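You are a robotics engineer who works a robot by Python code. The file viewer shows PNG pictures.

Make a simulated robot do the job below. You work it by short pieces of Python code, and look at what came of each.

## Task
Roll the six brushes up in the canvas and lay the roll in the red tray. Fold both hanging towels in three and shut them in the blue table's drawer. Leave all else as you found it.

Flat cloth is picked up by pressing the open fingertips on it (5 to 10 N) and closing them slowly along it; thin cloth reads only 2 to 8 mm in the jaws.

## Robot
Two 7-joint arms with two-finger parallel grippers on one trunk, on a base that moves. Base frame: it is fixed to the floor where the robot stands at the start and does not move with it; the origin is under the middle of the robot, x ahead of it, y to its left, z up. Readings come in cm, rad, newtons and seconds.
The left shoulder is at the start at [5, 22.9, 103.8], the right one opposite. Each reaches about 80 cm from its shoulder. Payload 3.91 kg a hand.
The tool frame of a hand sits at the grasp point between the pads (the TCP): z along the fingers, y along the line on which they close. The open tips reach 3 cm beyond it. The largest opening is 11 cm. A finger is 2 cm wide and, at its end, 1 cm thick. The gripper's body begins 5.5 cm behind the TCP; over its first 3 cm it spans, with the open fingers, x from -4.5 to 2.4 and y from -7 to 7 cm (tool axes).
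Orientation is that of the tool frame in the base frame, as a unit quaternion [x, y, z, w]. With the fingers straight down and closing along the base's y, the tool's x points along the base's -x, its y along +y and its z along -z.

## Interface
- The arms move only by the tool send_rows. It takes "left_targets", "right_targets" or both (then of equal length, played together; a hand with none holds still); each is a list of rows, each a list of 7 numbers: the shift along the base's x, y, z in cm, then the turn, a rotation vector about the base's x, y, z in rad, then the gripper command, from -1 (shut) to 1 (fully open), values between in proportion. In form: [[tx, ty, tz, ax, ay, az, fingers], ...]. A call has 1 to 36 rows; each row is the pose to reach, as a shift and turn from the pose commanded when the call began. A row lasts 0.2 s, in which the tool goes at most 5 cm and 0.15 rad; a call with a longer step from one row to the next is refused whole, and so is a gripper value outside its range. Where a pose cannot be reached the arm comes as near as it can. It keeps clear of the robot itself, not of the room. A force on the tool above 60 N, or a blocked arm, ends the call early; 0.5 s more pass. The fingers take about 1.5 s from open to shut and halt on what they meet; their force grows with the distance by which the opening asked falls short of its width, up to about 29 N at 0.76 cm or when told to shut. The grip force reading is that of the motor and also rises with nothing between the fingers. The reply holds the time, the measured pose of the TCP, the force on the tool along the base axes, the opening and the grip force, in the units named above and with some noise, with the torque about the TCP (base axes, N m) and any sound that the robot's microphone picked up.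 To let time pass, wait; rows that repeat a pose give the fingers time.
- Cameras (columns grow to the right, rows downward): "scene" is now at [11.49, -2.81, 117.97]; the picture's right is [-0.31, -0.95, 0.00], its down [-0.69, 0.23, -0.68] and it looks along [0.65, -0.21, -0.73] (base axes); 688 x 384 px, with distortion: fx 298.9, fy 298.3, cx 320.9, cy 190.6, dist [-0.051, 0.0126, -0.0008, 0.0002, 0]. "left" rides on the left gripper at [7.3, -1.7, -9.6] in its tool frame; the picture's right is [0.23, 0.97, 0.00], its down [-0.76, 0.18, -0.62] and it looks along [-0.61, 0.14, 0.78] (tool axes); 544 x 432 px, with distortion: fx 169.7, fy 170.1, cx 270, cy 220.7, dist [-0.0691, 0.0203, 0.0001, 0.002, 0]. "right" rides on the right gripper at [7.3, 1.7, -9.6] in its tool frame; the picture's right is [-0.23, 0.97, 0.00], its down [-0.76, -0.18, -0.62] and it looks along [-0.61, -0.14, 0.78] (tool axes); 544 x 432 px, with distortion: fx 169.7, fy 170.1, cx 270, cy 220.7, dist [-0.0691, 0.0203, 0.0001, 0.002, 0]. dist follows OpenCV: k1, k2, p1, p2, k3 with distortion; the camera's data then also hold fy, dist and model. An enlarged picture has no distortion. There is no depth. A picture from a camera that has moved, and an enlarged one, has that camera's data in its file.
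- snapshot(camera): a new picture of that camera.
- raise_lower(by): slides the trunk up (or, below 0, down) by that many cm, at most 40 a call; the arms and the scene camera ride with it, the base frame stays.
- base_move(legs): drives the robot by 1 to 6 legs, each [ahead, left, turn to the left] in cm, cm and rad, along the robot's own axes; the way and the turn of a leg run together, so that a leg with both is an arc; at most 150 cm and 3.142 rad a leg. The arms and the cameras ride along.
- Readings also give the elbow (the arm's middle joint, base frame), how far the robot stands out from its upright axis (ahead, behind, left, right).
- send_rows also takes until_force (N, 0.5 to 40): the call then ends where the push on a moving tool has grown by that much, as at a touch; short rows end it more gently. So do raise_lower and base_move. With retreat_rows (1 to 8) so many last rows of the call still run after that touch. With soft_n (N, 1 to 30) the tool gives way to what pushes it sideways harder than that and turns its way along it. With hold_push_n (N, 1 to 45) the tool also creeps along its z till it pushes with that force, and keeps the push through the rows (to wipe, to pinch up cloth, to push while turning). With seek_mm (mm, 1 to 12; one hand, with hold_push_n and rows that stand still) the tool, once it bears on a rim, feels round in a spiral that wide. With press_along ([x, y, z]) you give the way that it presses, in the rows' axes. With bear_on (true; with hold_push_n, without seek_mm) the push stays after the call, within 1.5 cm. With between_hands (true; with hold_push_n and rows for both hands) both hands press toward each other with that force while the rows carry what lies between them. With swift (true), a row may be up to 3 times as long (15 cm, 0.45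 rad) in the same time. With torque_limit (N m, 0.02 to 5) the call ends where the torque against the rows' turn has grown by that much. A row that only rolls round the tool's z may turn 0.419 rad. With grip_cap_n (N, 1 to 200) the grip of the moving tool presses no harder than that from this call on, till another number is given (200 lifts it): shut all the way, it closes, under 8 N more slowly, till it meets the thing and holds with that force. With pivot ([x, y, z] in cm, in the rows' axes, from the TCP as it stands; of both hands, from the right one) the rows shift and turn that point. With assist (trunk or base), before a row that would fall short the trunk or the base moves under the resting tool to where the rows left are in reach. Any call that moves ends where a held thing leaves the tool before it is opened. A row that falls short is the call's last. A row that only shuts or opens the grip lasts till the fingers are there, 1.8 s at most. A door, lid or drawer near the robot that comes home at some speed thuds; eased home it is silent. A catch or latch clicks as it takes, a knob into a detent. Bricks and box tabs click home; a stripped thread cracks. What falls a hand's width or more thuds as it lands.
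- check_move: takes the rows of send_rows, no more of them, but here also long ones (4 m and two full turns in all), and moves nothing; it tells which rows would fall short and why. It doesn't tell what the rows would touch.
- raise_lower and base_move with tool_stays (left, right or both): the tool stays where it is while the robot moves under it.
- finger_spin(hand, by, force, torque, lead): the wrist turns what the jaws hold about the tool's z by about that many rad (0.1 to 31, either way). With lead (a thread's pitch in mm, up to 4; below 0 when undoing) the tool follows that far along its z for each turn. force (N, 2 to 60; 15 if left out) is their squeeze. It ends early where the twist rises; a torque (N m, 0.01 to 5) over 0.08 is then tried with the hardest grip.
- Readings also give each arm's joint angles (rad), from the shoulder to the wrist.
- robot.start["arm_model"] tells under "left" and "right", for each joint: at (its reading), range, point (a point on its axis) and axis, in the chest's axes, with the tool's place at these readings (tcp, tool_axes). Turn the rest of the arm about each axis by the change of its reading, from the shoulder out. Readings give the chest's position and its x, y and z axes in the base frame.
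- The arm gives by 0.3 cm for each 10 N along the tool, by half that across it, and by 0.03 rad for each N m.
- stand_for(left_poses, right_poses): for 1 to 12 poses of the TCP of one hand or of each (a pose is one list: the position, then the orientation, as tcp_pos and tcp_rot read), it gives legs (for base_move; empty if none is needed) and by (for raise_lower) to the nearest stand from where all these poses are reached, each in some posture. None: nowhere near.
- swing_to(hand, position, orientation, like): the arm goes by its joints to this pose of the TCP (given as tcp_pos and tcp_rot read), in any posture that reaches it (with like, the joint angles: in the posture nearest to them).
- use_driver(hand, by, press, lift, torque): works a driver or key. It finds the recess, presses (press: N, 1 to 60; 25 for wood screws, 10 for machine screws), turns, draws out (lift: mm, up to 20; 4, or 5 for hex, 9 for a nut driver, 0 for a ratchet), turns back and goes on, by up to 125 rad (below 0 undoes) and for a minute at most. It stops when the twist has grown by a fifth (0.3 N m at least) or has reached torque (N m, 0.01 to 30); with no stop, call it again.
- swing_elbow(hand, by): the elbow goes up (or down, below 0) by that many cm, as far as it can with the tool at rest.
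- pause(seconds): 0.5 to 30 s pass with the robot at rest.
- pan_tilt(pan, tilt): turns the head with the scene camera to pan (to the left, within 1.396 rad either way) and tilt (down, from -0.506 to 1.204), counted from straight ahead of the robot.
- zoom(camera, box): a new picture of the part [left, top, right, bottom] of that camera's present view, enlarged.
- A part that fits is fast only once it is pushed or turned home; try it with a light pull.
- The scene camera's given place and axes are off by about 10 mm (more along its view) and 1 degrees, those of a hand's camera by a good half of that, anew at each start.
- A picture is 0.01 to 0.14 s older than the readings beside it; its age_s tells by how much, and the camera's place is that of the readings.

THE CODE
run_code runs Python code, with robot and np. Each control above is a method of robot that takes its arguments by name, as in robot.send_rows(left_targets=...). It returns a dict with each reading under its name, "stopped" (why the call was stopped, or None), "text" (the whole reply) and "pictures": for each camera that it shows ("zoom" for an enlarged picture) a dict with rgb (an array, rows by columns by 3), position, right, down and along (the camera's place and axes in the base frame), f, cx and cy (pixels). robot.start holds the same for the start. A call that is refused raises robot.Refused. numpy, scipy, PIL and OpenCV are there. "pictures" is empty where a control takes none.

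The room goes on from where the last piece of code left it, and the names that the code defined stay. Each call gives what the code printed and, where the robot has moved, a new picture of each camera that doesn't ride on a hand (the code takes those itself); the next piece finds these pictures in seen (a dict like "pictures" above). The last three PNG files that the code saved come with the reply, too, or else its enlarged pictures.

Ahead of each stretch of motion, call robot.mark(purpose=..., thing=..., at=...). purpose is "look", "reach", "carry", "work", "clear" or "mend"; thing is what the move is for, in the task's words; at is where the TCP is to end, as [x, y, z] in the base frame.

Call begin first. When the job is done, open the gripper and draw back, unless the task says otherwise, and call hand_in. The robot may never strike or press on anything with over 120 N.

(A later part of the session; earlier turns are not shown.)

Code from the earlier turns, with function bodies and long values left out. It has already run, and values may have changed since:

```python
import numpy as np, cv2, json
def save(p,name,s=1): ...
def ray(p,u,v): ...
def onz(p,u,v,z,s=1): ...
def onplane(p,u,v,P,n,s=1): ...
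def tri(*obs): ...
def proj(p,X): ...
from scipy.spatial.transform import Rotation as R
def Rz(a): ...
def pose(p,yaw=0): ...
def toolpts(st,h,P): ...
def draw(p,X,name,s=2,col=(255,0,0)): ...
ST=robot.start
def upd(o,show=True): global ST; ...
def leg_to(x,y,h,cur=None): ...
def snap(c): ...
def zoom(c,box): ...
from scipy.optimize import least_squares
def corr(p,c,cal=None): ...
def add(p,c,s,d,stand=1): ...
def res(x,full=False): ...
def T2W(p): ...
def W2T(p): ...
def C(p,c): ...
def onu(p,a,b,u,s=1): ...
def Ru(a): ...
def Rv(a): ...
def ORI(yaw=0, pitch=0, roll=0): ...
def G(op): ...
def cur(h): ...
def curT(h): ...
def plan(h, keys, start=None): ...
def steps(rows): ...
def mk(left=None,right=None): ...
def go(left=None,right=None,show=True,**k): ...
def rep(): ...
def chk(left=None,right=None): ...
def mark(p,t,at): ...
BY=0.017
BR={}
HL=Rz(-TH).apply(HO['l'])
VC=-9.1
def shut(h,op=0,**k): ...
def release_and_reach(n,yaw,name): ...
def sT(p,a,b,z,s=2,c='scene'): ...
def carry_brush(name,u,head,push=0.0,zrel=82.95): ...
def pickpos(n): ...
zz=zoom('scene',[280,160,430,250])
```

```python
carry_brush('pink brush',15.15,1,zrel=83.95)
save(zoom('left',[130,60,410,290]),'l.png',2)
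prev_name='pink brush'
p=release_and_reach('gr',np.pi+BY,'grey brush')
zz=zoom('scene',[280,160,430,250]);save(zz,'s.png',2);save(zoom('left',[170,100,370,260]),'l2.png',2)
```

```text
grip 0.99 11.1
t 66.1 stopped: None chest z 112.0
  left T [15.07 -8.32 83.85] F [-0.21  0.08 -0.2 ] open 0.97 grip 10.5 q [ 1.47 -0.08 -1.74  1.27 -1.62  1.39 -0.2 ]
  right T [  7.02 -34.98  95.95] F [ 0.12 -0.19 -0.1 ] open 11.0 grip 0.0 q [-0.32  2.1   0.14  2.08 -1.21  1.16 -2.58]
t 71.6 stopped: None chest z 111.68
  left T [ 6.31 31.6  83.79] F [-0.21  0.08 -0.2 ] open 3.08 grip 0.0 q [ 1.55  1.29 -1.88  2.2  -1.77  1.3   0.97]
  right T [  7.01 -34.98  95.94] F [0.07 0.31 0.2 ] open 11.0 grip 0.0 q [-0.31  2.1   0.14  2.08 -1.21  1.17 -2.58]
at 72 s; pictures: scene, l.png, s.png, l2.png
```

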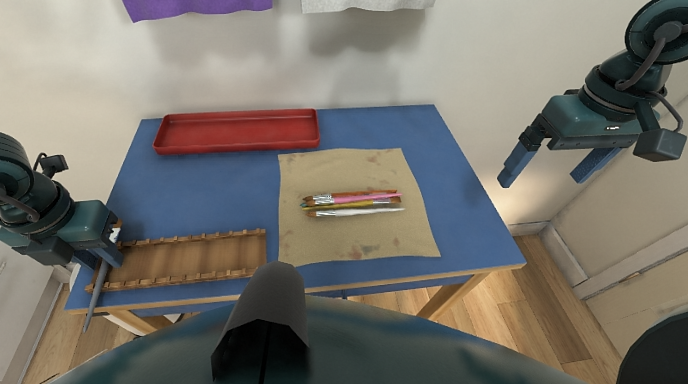

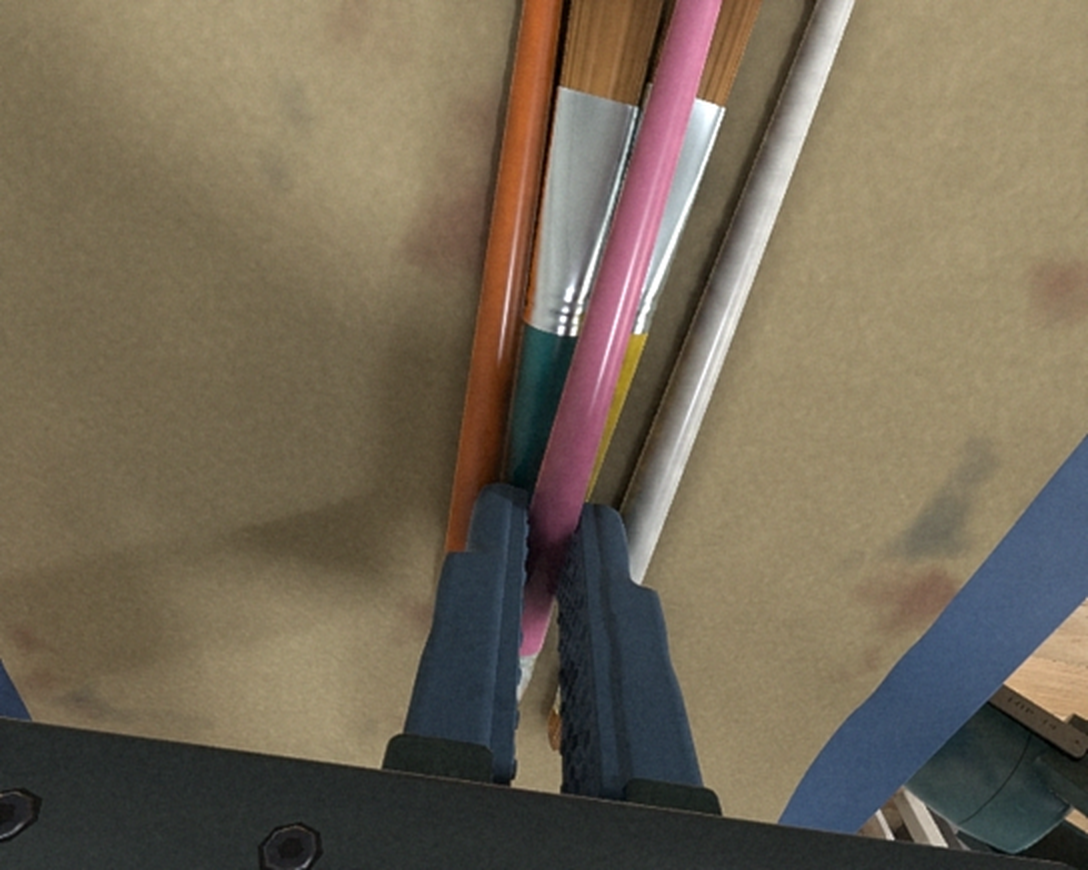

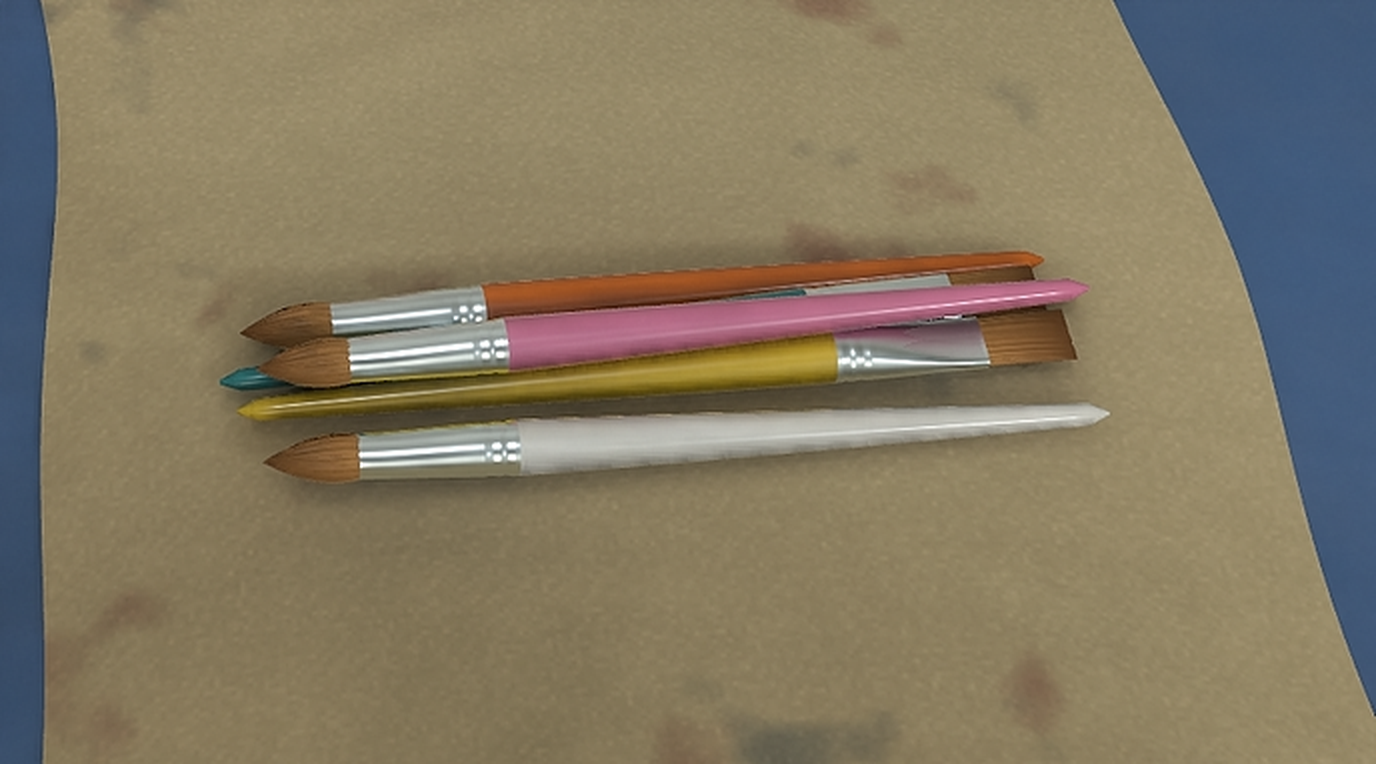

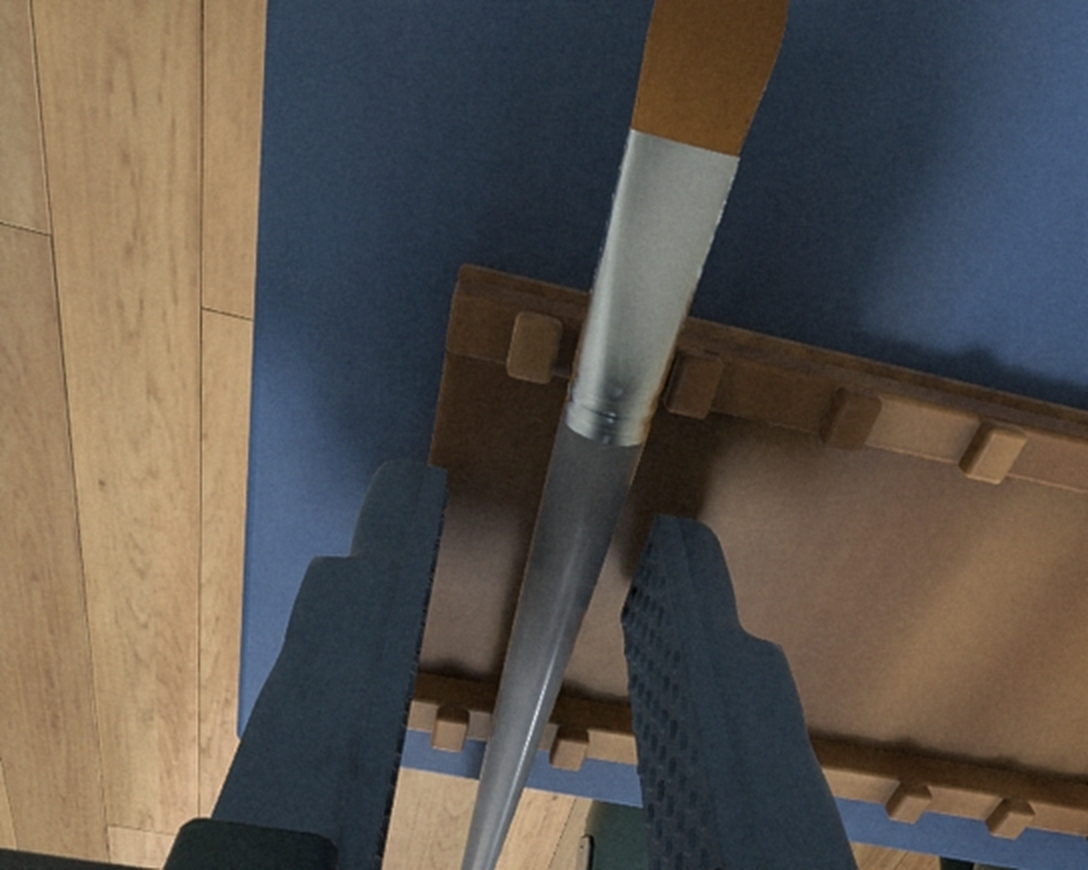

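```python
carry_brush('grey brush',13.55,-1,zrel=84.4)
save(zoom('left',[130,60,410,290]),'l.png',2)
chk(left=[(3,curT('left')+[0,0,3.5],None,None),(13,[5.5,2.0,86],ORI(np.pi/2),4.5),(3,[5.5,2.0,82.5],None,None),(6,[12,2,90],None,None),(6,[19,2,83],None,None)],
    right=[(3,None,None,None),(13,[5.5,-20,86],ORI(-np.pi/2),4.5),(3,[5.5,-20,82.5],None,None),(6,[12,-20,90],None,None),(6,[19,-20,83],None,None)])
```

```text
grip 1.0 11.0
t 77.8 stopped: None chest z 111.67
  left T [13.6  -9.92 84.5 ] F [-0.09 -0.11  1.4 ] open 1.0 grip 11.6 q [ 1.5  -0.12 -1.75  1.28 -1.59  1.39 -0.14]
  right T [  7.01 -34.98  95.96] F [-0.11  0.09 -0.3 ] open 11.0 grip 0.0 q [-0.31  2.1   0.14  2.08 -1.21  1.17 -2.58]
left_targets 31 (np.float64(2.29), np.float64(0.0))
right_targets 31 (np.float64(2.29), np.float64(0.119))
right hand would fall short: row 30, 31 (row 30: joint 1, 2 at its end (1 is at the shoulder); short by 0.9 cm and 0.0 rad; the last pose is in reach with the trunk moved by -5.0 cm; with assist the robot looks for a place from which the rows are in reach)
at 78 s; pictures: scene, l.png
```

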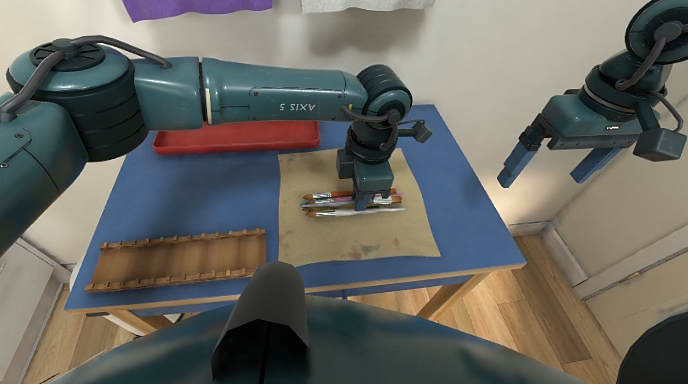

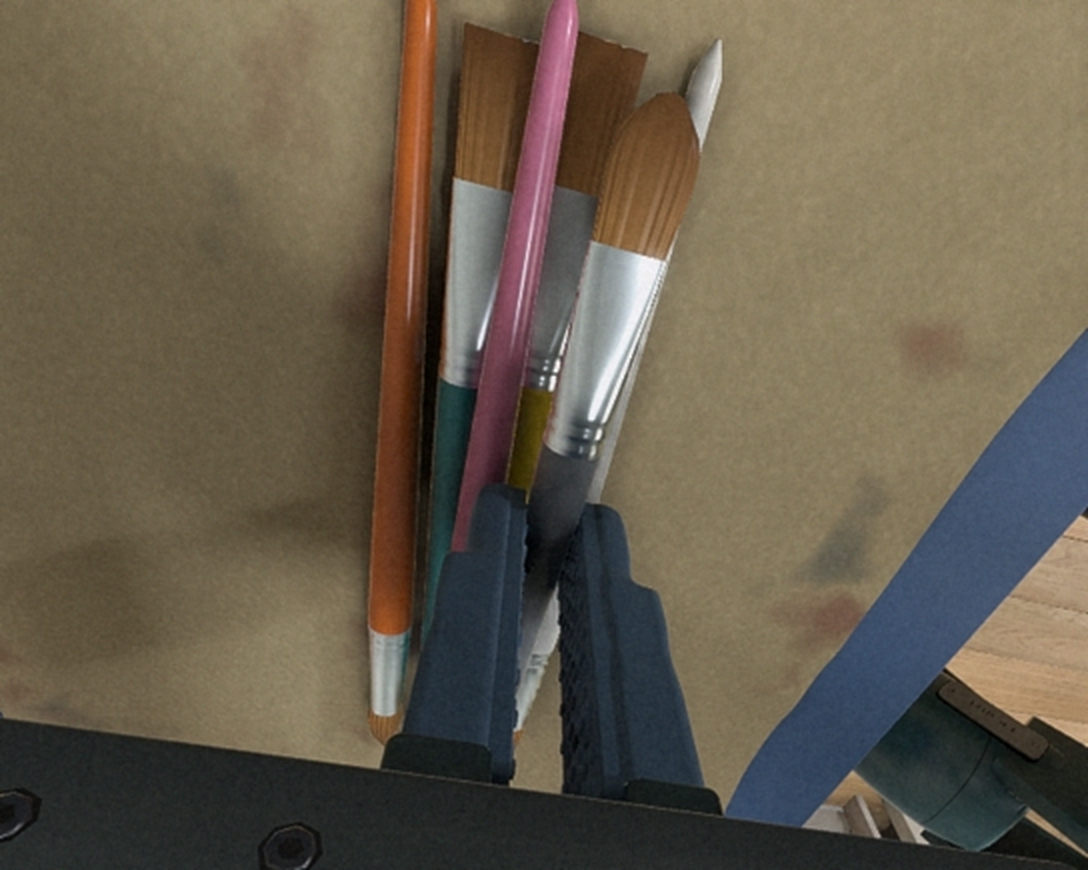

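```python
AM=robot.start['arm_model']
def fk(h,q,full=False,chest=None):
    m=AM[h];Rm=np.eye(3);t=np.zeros(3);P=[]
    for i in range(7):
        a=np.array(m['axis'][i]);a=a/np.linalg.norm(a);p=np.array(m['point'][i])
        P.append(Rm@p+t)
        Ri=R.from_rotvec(a*(q[i]-m['at'][i])).as_matrix()
        t=t+Rm@(p-Ri@p);Rm=Rm@Ri
    pos=Rm@np.array(m['tcp'])+t;rot=Rm@np.array(m['tool_axes']).T
    Cx=np.array(ST['chest axes']).T;cp=np.array(ST['chest position']) if chest is None else chest
    if full: return [W2T(Cx@x+cp) for x in P+[pos]]
    return Cx@pos+cp,R.from_matrix(Cx@rot)
for h in('left','right'):
    p_,r_=fk(h,ST[h+'_joint angles']);print(p_-cur(h)[0],(r_*cur(h)[1].inv()).magnitude())
def ik(h,pT,r,q0,w=0.02,dz=0):
    rg=np.array(AM[h]['range']);q0=np.clip(q0,rg[:,0]+.02,rg[:,1]-.02);pw=T2W(pT);ch=np.array(ST['chest position'])+[0,0,dz]
    def f(q):
        p,rr=fk(h,q,chest=ch);return np.r_[p-pw,20*(rr*r.inv()).as_rotvec(),w*(q-q0)]
    s=least_squares(f,q0,bounds=(rg[:,0],rg[:,1]));return s.x,round(float(np.linalg.norm(s.fun[:6])),2)
for q0 in ([1.5,.6,1.85,2.1,1.7,1.3,0],[1.5,.6,1.85,2.1,-1.4,-1.3,2.5],[1.5,.6,1.85,2.1,-1.4,1.3,0],[1.5,.6,1.85,2.1,1.7,-1.3,0],[1.5,.6,-1.85,2.1,-1.7,1.3,0]):
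    q,e_=ik('right',[5.5,-20,88],ORI(-np.pi/2),q0);print(q,e_,fk('right',q,True)[3])
print(np.array(fk('right',ST['right_joint angles'],True)))
```

```text
[-0.03 -0.04 -0.03] 0.0016969040437098558
[ 0.01 -0.02 -0.02] 0.0019082951236212523
[ 2.26 -0.4   2.57  2.31  1.59  0.92  3.  ] 7.3 [ -0.25 -10.03 128.7 ]
[ 2.97  1.08  2.57  2.51  0.92 -0.28  2.82] 14.18 [-20.49 -48.62 124.79]
[ 2.26 -0.4   2.57  2.19 -1.8  -0.94  0.19] 6.67 [ -0.3  -10.03 128.78]
[ 2.97  1.08  2.57  2.51  0.92 -0.28  2.82] 14.18 [-20.49 -48.61 124.8 ]
[ 1.64  1.04 -1.83  2.25 -1.67  1.39 -0.37] 0.0 [ -7.09 -46.75 112.44]
[[-23.82 -14.23 111.67]
 [-23.95 -20.67 111.67]
 [-22.66 -28.71 116.17]
 [-17.71 -47.37 126.28]
 [ -8.94 -44.35 123.1 ]
 [  7.16 -34.84 114.94]
 [  7.11 -34.89 109.44]
 [  7.02 -34.99  95.94]]
at 78 s; pictures: none, as the robot has not moved
```

```python
c=curT('left')
mark('clear','grey brush',c+[0,0,3])
shut('left',1.6)
mark('reach','canvas',[5.5,2,87])
go(left=[(3,c+[-0.3,0.3,3.2],None,1.6),(6,[5.8,2.0,86.5],None,3.5)])
qg,e_=ik('right',[5.5,-20.2,88],ORI(-np.pi/2),[1.64,1.04,-1.83,2.25,-1.67,1.39,-0.37])
q0=np.array(ST['right_joint angles'])
for f in np.linspace(0,1,8):
    q=q0+(qg-q0)*f;P_=fk('right',q,True);print(P_[-1],P_[5],P_[3])
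zz=zoom('scene',[270,140,450,275]);save(zz,'s.png',2);Lz=zoom('left',[60,20,480,300]);save(Lz,'l.png',2)
save(zoom('scene',[330,220,445,275]),'s2.png',2)
```

```text
t 81.0 stopped: None chest z 111.67
  left T [ 5.81  1.99 86.59] F [-0.21  0.08 -0.1 ] open 3.52 grip 0.0 q [ 1.57  0.29 -1.77  1.96 -1.65  1.39  0.13]
  right T [  7.01 -34.99  95.95] F [-0.01  0.1  -0.2 ] open 11.0 grip 0.0 q [-0.31  2.1   0.14  2.08 -1.2   1.17 -2.58]
[  7.   -34.96  95.9 ] [  7.16 -34.87 114.9 ] [-17.71 -47.41 126.22]
[  4.55 -37.9   94.48] [  4.33 -38.96 113.45] [-22.18 -49.62 122.83]
[  3.07 -37.44  91.89] [  2.73 -40.22 110.69] [-24.3  -51.06 118.16]
[  2.89 -34.28  89.36] [  2.74 -38.72 107.84] [-23.81 -51.69 113.41]
[  3.52 -29.64  87.75] [  3.86 -35.   105.97] [-20.97 -51.54 109.76]
[  4.26 -24.91  87.19] [  5.13 -29.96 105.49] [-16.54 -50.64 108.13]
[  4.82 -21.43  87.35] [  5.75 -24.67 106.05] [-11.58 -49.06 109.01]
[  5.5 -20.2  88. ] [  5.5 -20.2 107. ] [ -7.26 -46.88 112.41]
at 81 s; pictures: scene, s.png, l.png, s2.png
```

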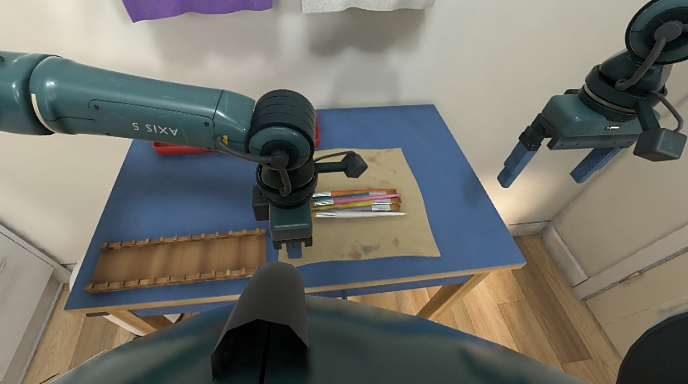

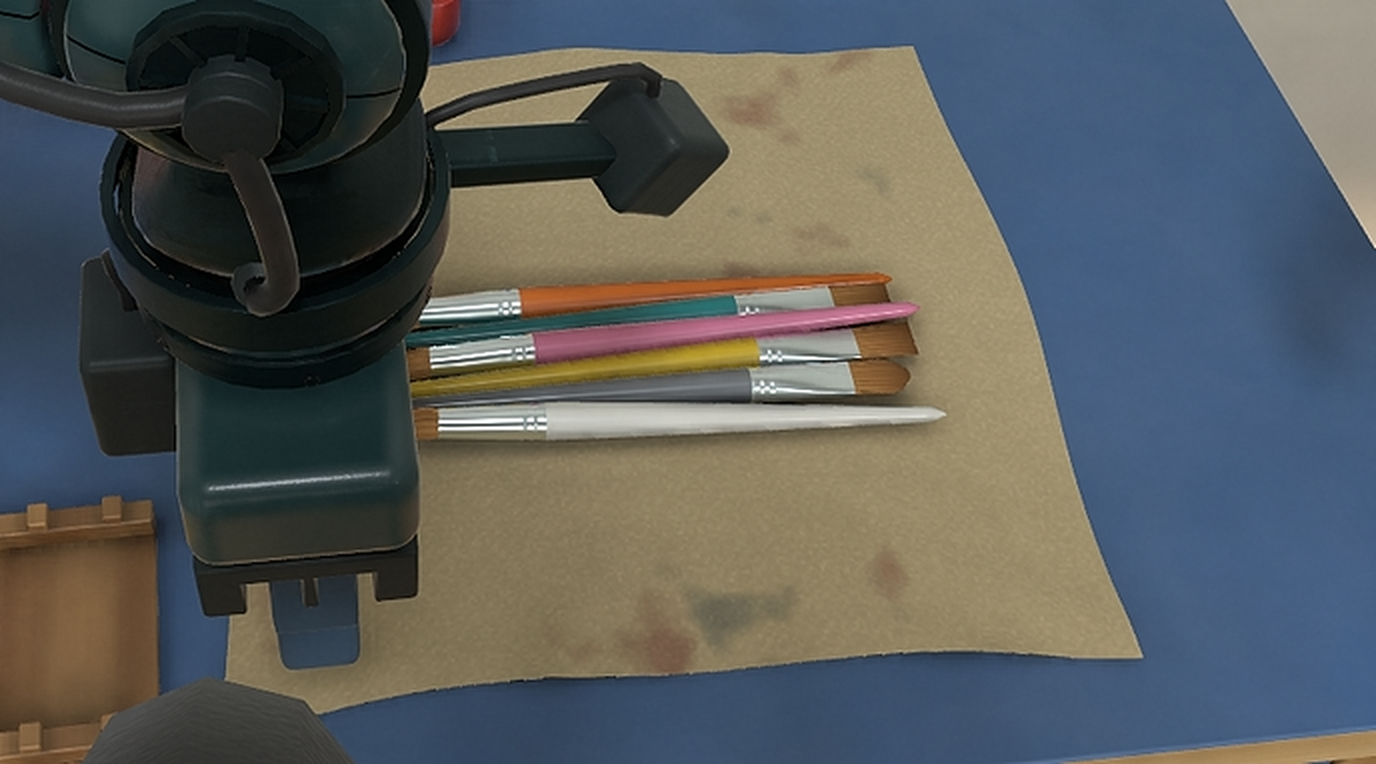

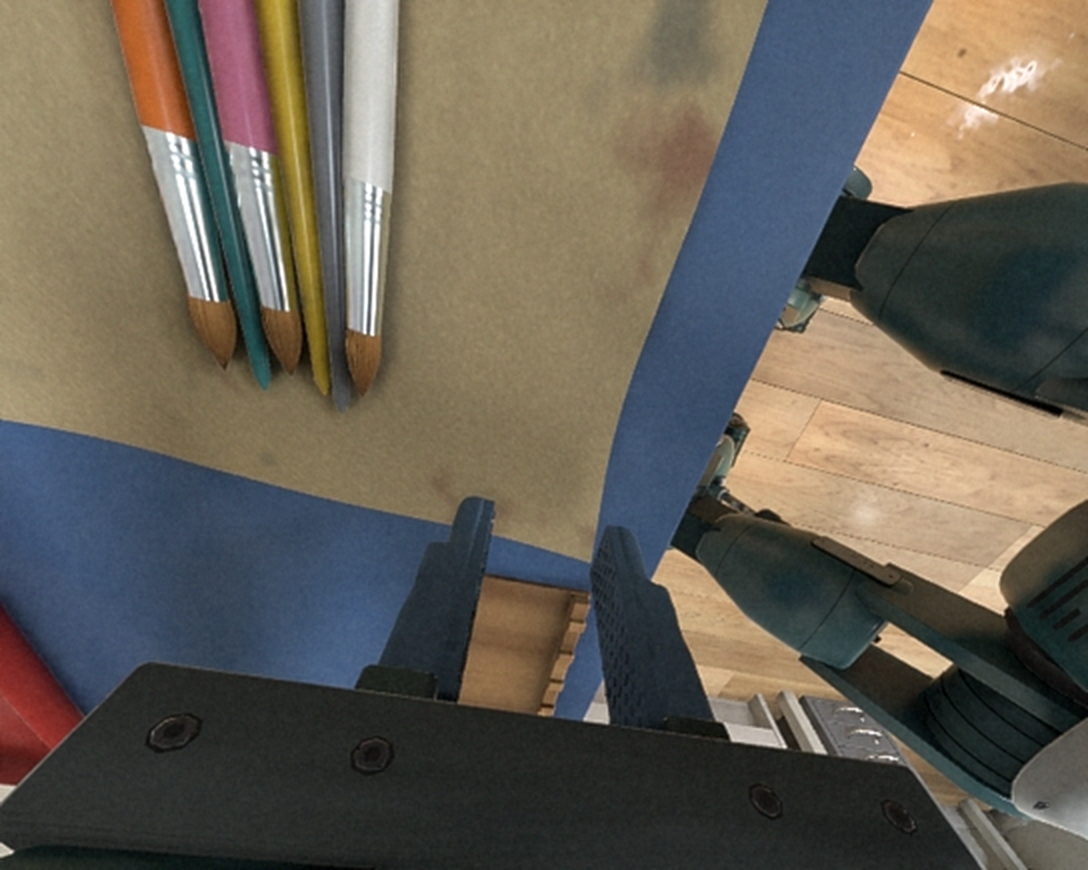

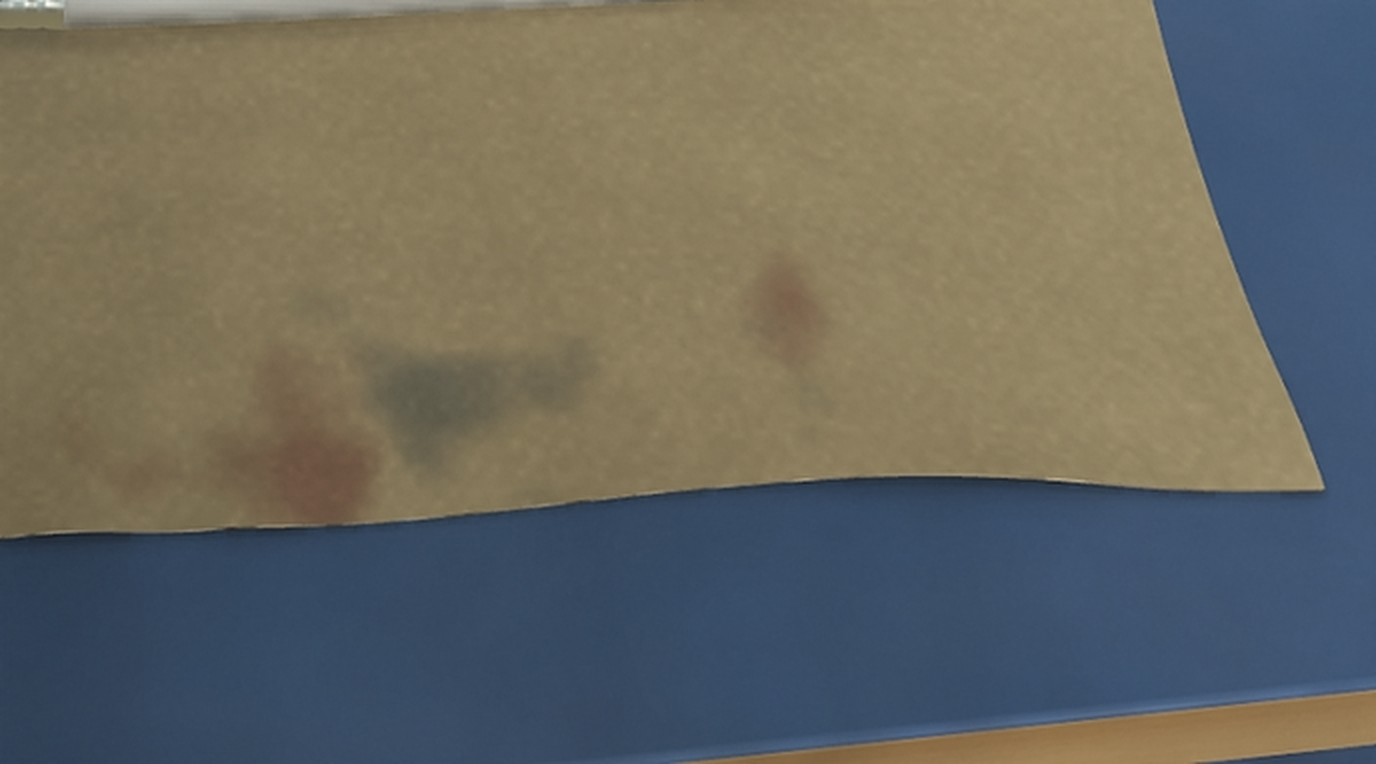

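```python
mark('reach','canvas',[5.5,-20.2,87.5])
o=robot.swing_to(hand='right',position=[float(x) for x in T2W([5.5,-20.2,87.5])],orientation=[float(x) for x in ORI(-np.pi/2).as_quat()],like=[float(x) for x in qg]);upd(o,False);rep()
Rz_=zoom('right',[60,20,480,300]);save(Rz_,'r.png',2)
Lz=zoom('left',[60,20,480,300])
print('left edge',[sT(Lz,a,b,79.4,2,'left')[:2] for a,b in [(590,562),(603,490),(625,400),(665,290),(715,160)]])
print('left side',[sT(Lz,a,b,79.4,2,'left')[:2] for a,b in [(450,524),(300,490),(100,438)]])
print('brushes',[sT(Lz,a,b,79.9,2,'left')[:2] for a,b in [(224,372),(265,390),(291,377),(325,396),(343,412),(362,396),(148,0),(373,0)]])
```

```text
t 85.0 stopped: None chest z 111.66
  left T [ 5.82  1.95 86.61] F [-0.02  0.2  -0.1 ] open 3.52 grip 0.0 q [ 1.57  0.29 -1.77  1.96 -1.65  1.39  0.13]
  right T [  5.46 -20.18  87.52] F [ 0.09  0.11 -0.3 ] open 11.0 grip 0.0 q [ 1.58  1.05 -1.77  2.25 -1.69  1.41 -0.39]
left edge [array([2.97, 5.29]), array([3.48, 1.66]), array([ 3.78, -1.89]), array([ 3.64, -5.25]), array([ 3.46, -8.23])]
left side [array([9.6 , 4.76]), array([15.9 ,  4.58]), array([23.23,  4.07])]
brushes [array([17.56,  0.28]), array([16.29,  0.57]), array([15.33, -0.08]), array([14.25,  0.29]), array([13.67,  0.71]), array([12.97, -0.01]), array([17.3 , -7.59]), array([12.3 , -8.73])]
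at 85 s; pictures: scene, r.png
```

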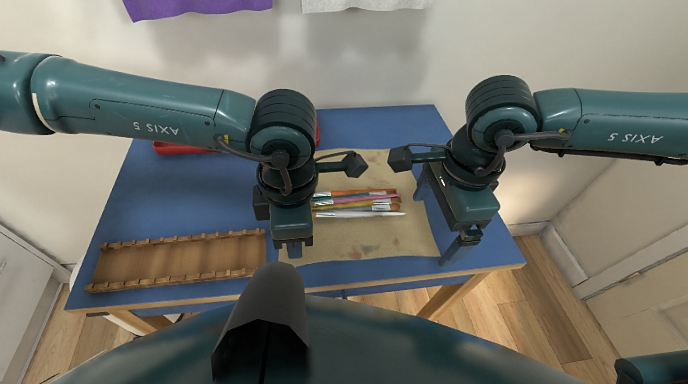

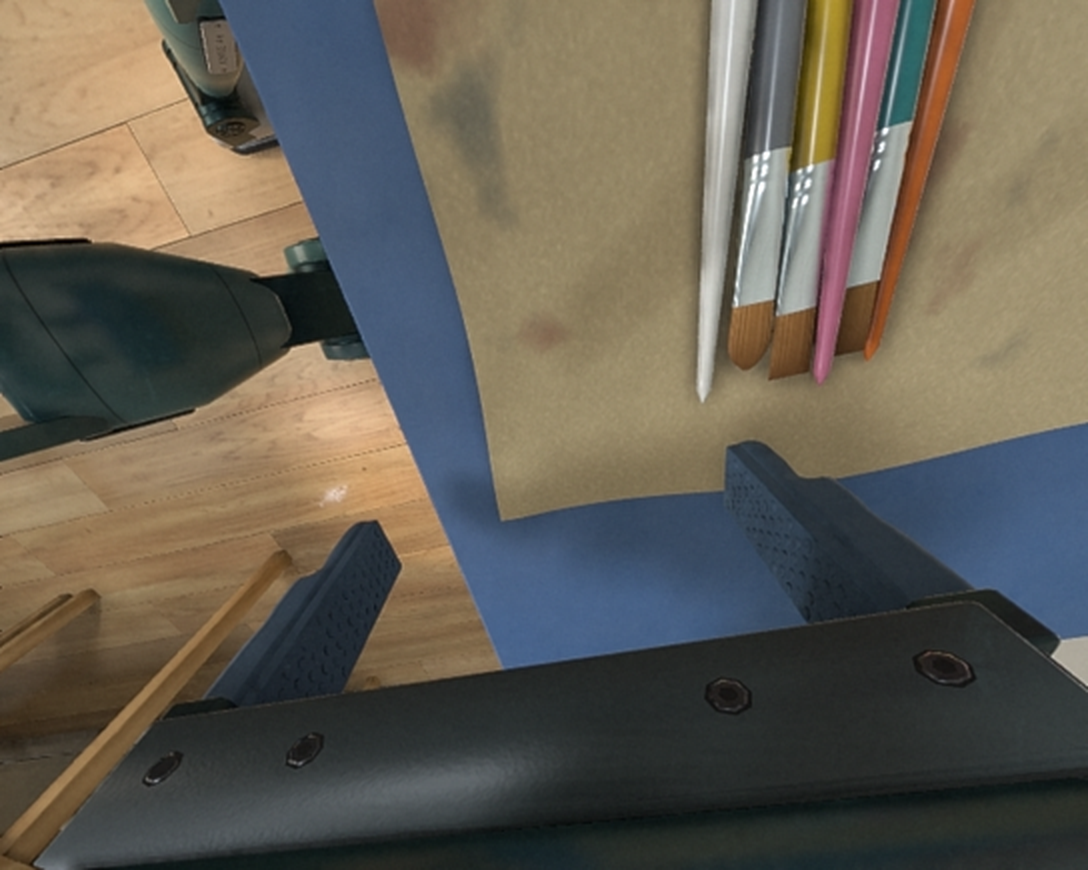

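```python
print('right edge',[sT(Rz_,a,b,79.4,2,'right')[:2] for a,b in [(501,520),(490,450),(475,360),(445,230),(400,80),(620,499),(1000,440)]])
print('brush ends',[sT(Rz_,a,b,79.9,2,'right')[:2] for a,b in [(703,402),(870,358)]])
mark('work','canvas',[5.8,2.4,82.5])
go(left=[(6,[5.8,2.4,83.2],ORI(np.pi/2),3.6)],right=[(6,[5.55,-20.5,83.3],ORI(-np.pi/2),3.6)])
go(left=[(5,None,None,None)],right=[(5,None,None,None)],hold_push_n=7)
save(zoom('left',[130,100,410,320]),'l.png',2);save(zoom('right',[130,100,410,320]),'r.png',2)
```

```text
right edge [array([  2.64, -22.53]), array([  3.12, -19.29]), array([  3.58, -16.01]), array([  3.83, -12.42]), array([ 3.76, -9.34]), array([  8.14, -22.66]), array([ 23.63, -23.4 ])]
brush ends [array([ 11.58, -19.12]), array([ 17.33, -18.89])]
t 86.6 stopped: None chest z 111.66
  left T [ 5.8   2.41 83.16] F [-0.12  0.19 -0.1 ] open 3.52 grip 0.0 q [ 1.51  0.29 -1.83  1.94 -1.73  1.34  0.12]
  right T [  5.55 -20.47  83.27] F [0.09 0.11 0.  ] open 3.6 grip 0.1 q [ 1.48  1.04 -1.82  2.21 -1.81  1.34 -0.38]
t 87.8 stopped: None chest z 111.66
  left T [ 5.81  2.42 82.9 ] F [-0.11  0.99  7.9 ] open 3.51 grip 0.1 q [ 1.5   0.29 -1.83  1.93 -1.73  1.34  0.12]
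  right T [  5.55 -20.51  82.86] F [ 0.13 -0.29  7.7 ] open 3.58 grip 0.1 q [ 1.47  1.03 -1.82  2.2  -1.82  1.33 -0.39]
at 88 s; pictures: scene, l.png, r.png
```

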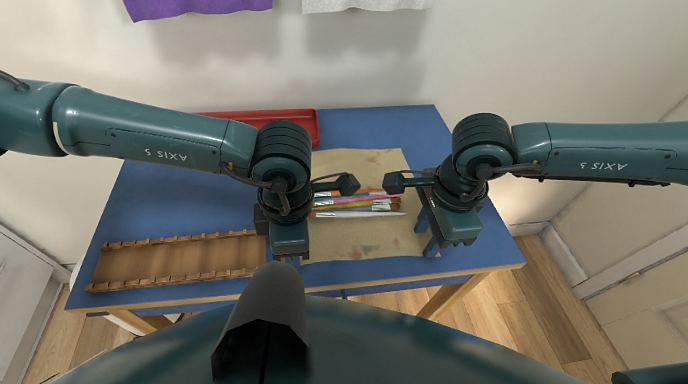

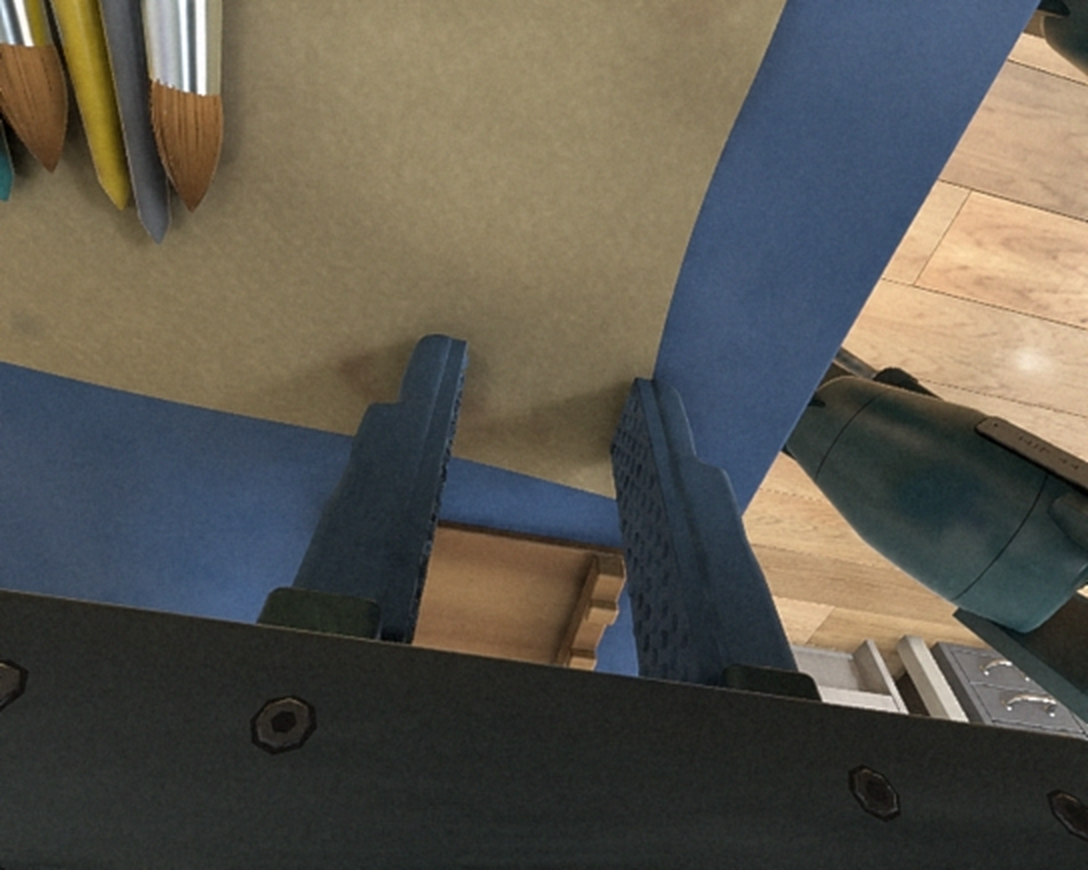

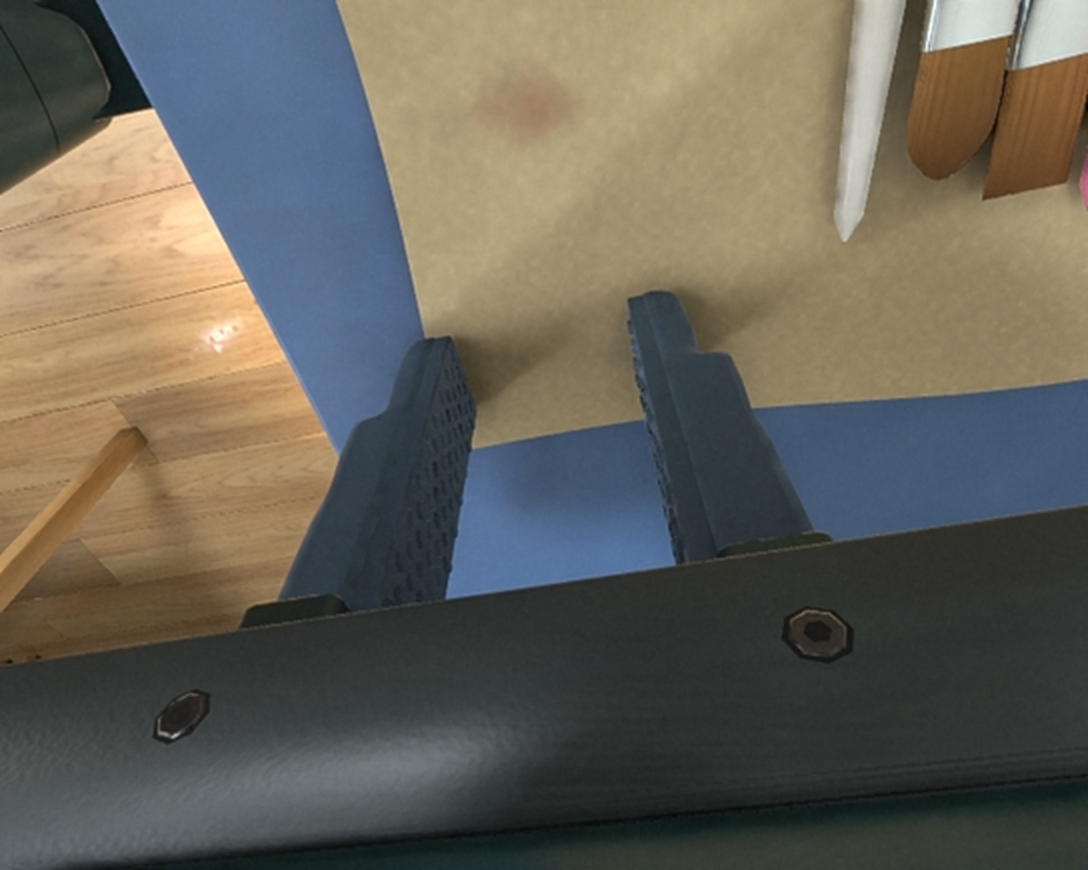

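```python
go(left=[(10,None,None,0),(2,None,None,0)],right=[(10,None,None,0),(2,None,None,0)],hold_push_n=7,grip_cap_n=200)
save(zoom('left',[130,100,410,320]),'l.png',2);save(zoom('right',[130,100,410,320]),'r.png',2);save(zoom('scene',[270,140,450,275]),'s.png',2)
```

```text
t 92.4 stopped: None chest z 111.65
  left T [ 5.76  2.36 82.89] F [-0.62 -0.77  9.5 ] open 0.2 grip 29.8 q [ 1.5   0.29 -1.83  1.93 -1.74  1.33  0.12]
  right T [  5.59 -20.48  82.86] F [1.06 1.32 5.9 ] open 0.2 grip 29.6 q [ 1.47  1.04 -1.82  2.21 -1.83  1.33 -0.38]
at 92 s; pictures: scene, l.png, r.png, s.png
```

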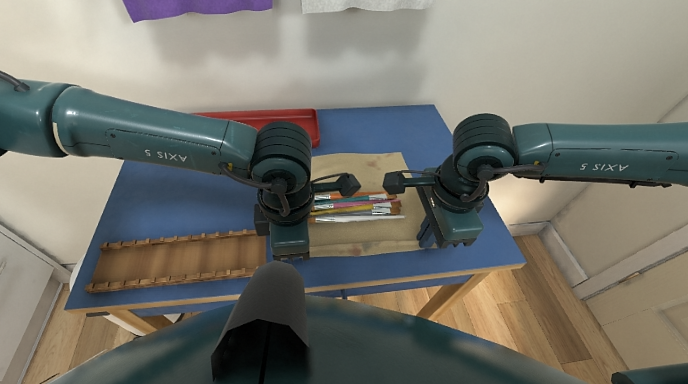

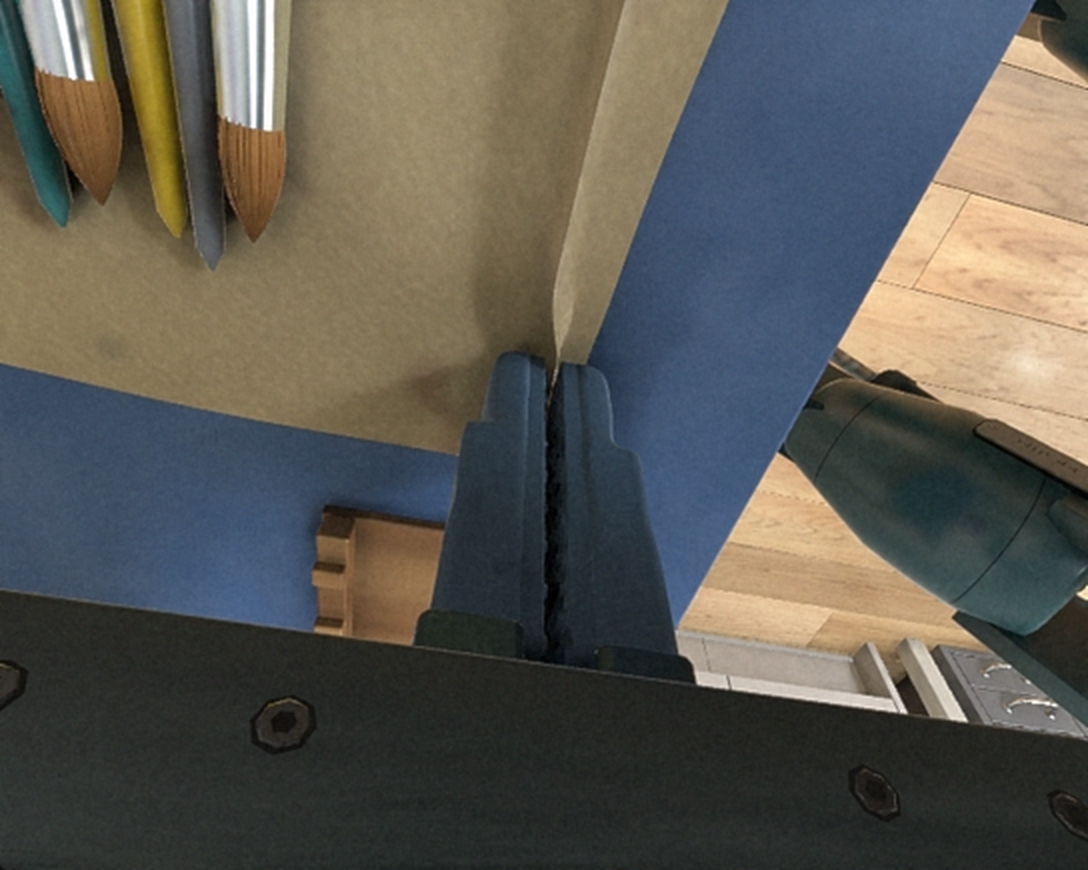

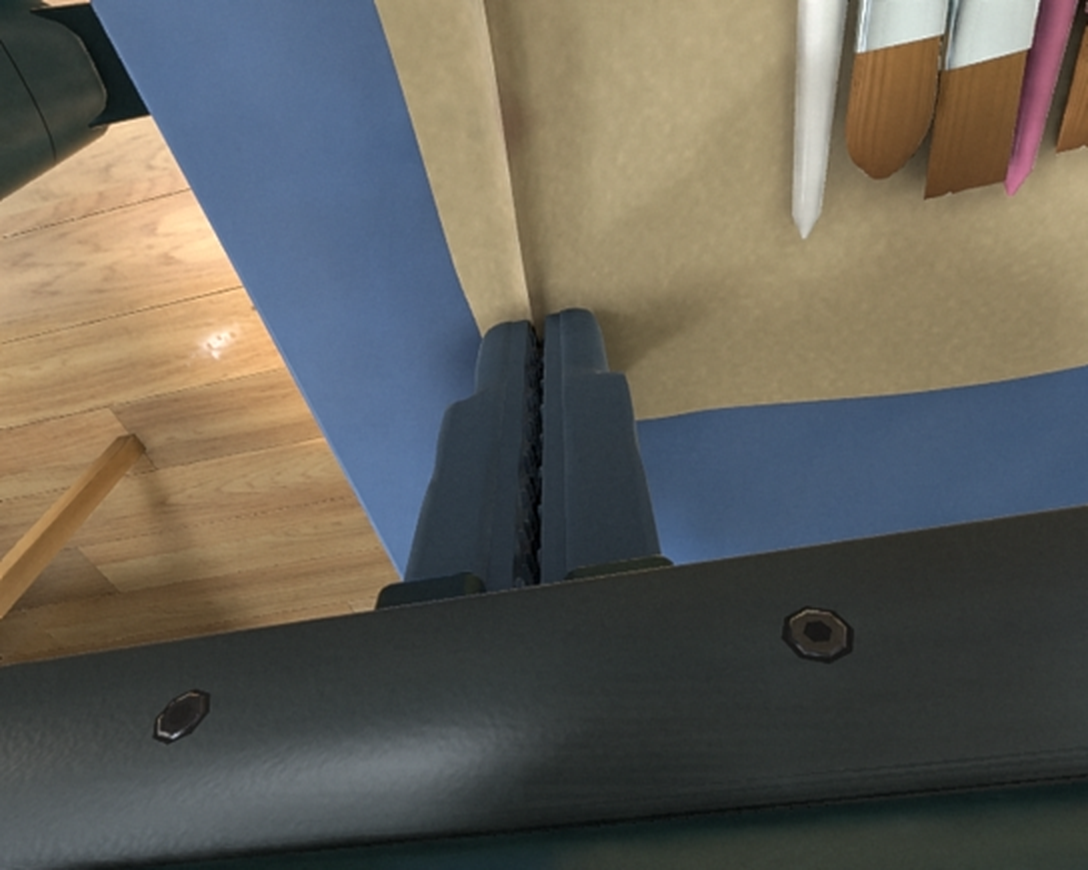

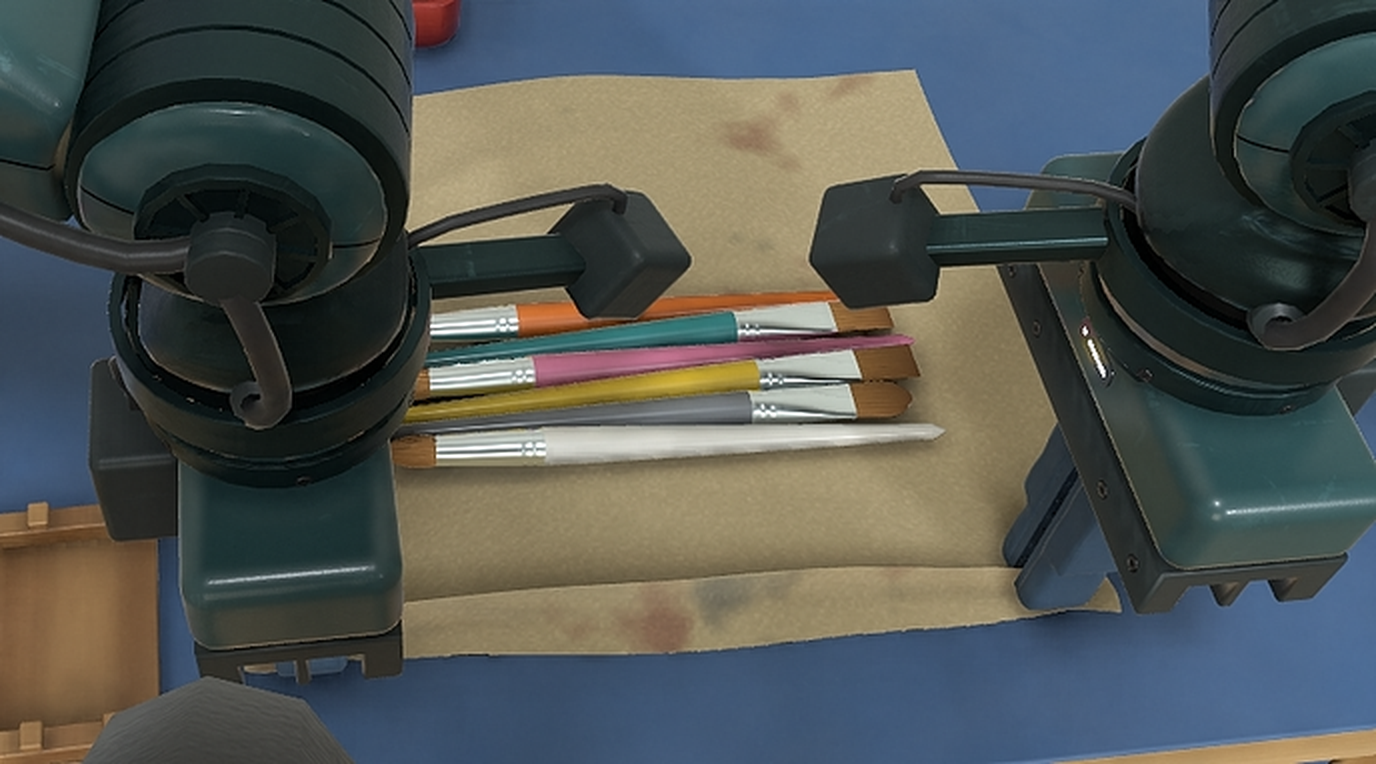

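```python
Z0=82.9
def both(keys,vl,vr,dul=0,dur=0,**k):
    # keys: (n,u,h,pitch or None,opening or None)
    L=[(n,None if u is None else [u+dul,vl,Z0+h],None if pt is None else ORI(np.pi/2,pt),g) for n,u,h,pt,g in keys]
    Rr=[(n,None if u is None else [u+dur,vr,Z0+h],None if pt is None else ORI(-np.pi/2,pt),g) for n,u,h,pt,g in keys]
    return go(left=L,right=Rr,**k)
def look3(box=[270,140,450,275],hb=[60,20,480,320]):
    global zl_,zr_,zs_
    zl_=zoom('left',hb);zr_=zoom('right',hb);zs_=zoom('scene',box)
    save(zl_,'l.png',2);save(zr_,'r.png',2);save(zs_,'s.png',2)
mark('work','canvas',[15.2,2.4,Z0+1.9])
both([(3,6.4,2.3,None,None),(3,8.6,4.5,None,None),(3,11.3,5.2,None,None),(3,13.8,4.0,None,None),(4,15.3,1.9,None,None)],2.4,-20.5,dur=-0.1)
look3()
```

```text
t 96.0 stopped: None chest z 111.83
  left T [15.24  2.41 84.42] F [-0.09 -1.02  0.1 ] open 0.2 grip 28.7 q [ 1.51  0.27 -1.77  1.61 -1.64  1.36 -0.2 ]
  right T [ 15.22 -20.52  84.52] F [0.1  0.92 0.  ] open 0.2 grip 28.8 q [ 1.51  0.87 -1.76  1.85 -1.68  1.35 -0.59]
at 96 s; pictures: scene, l.png, r.png, s.png
```

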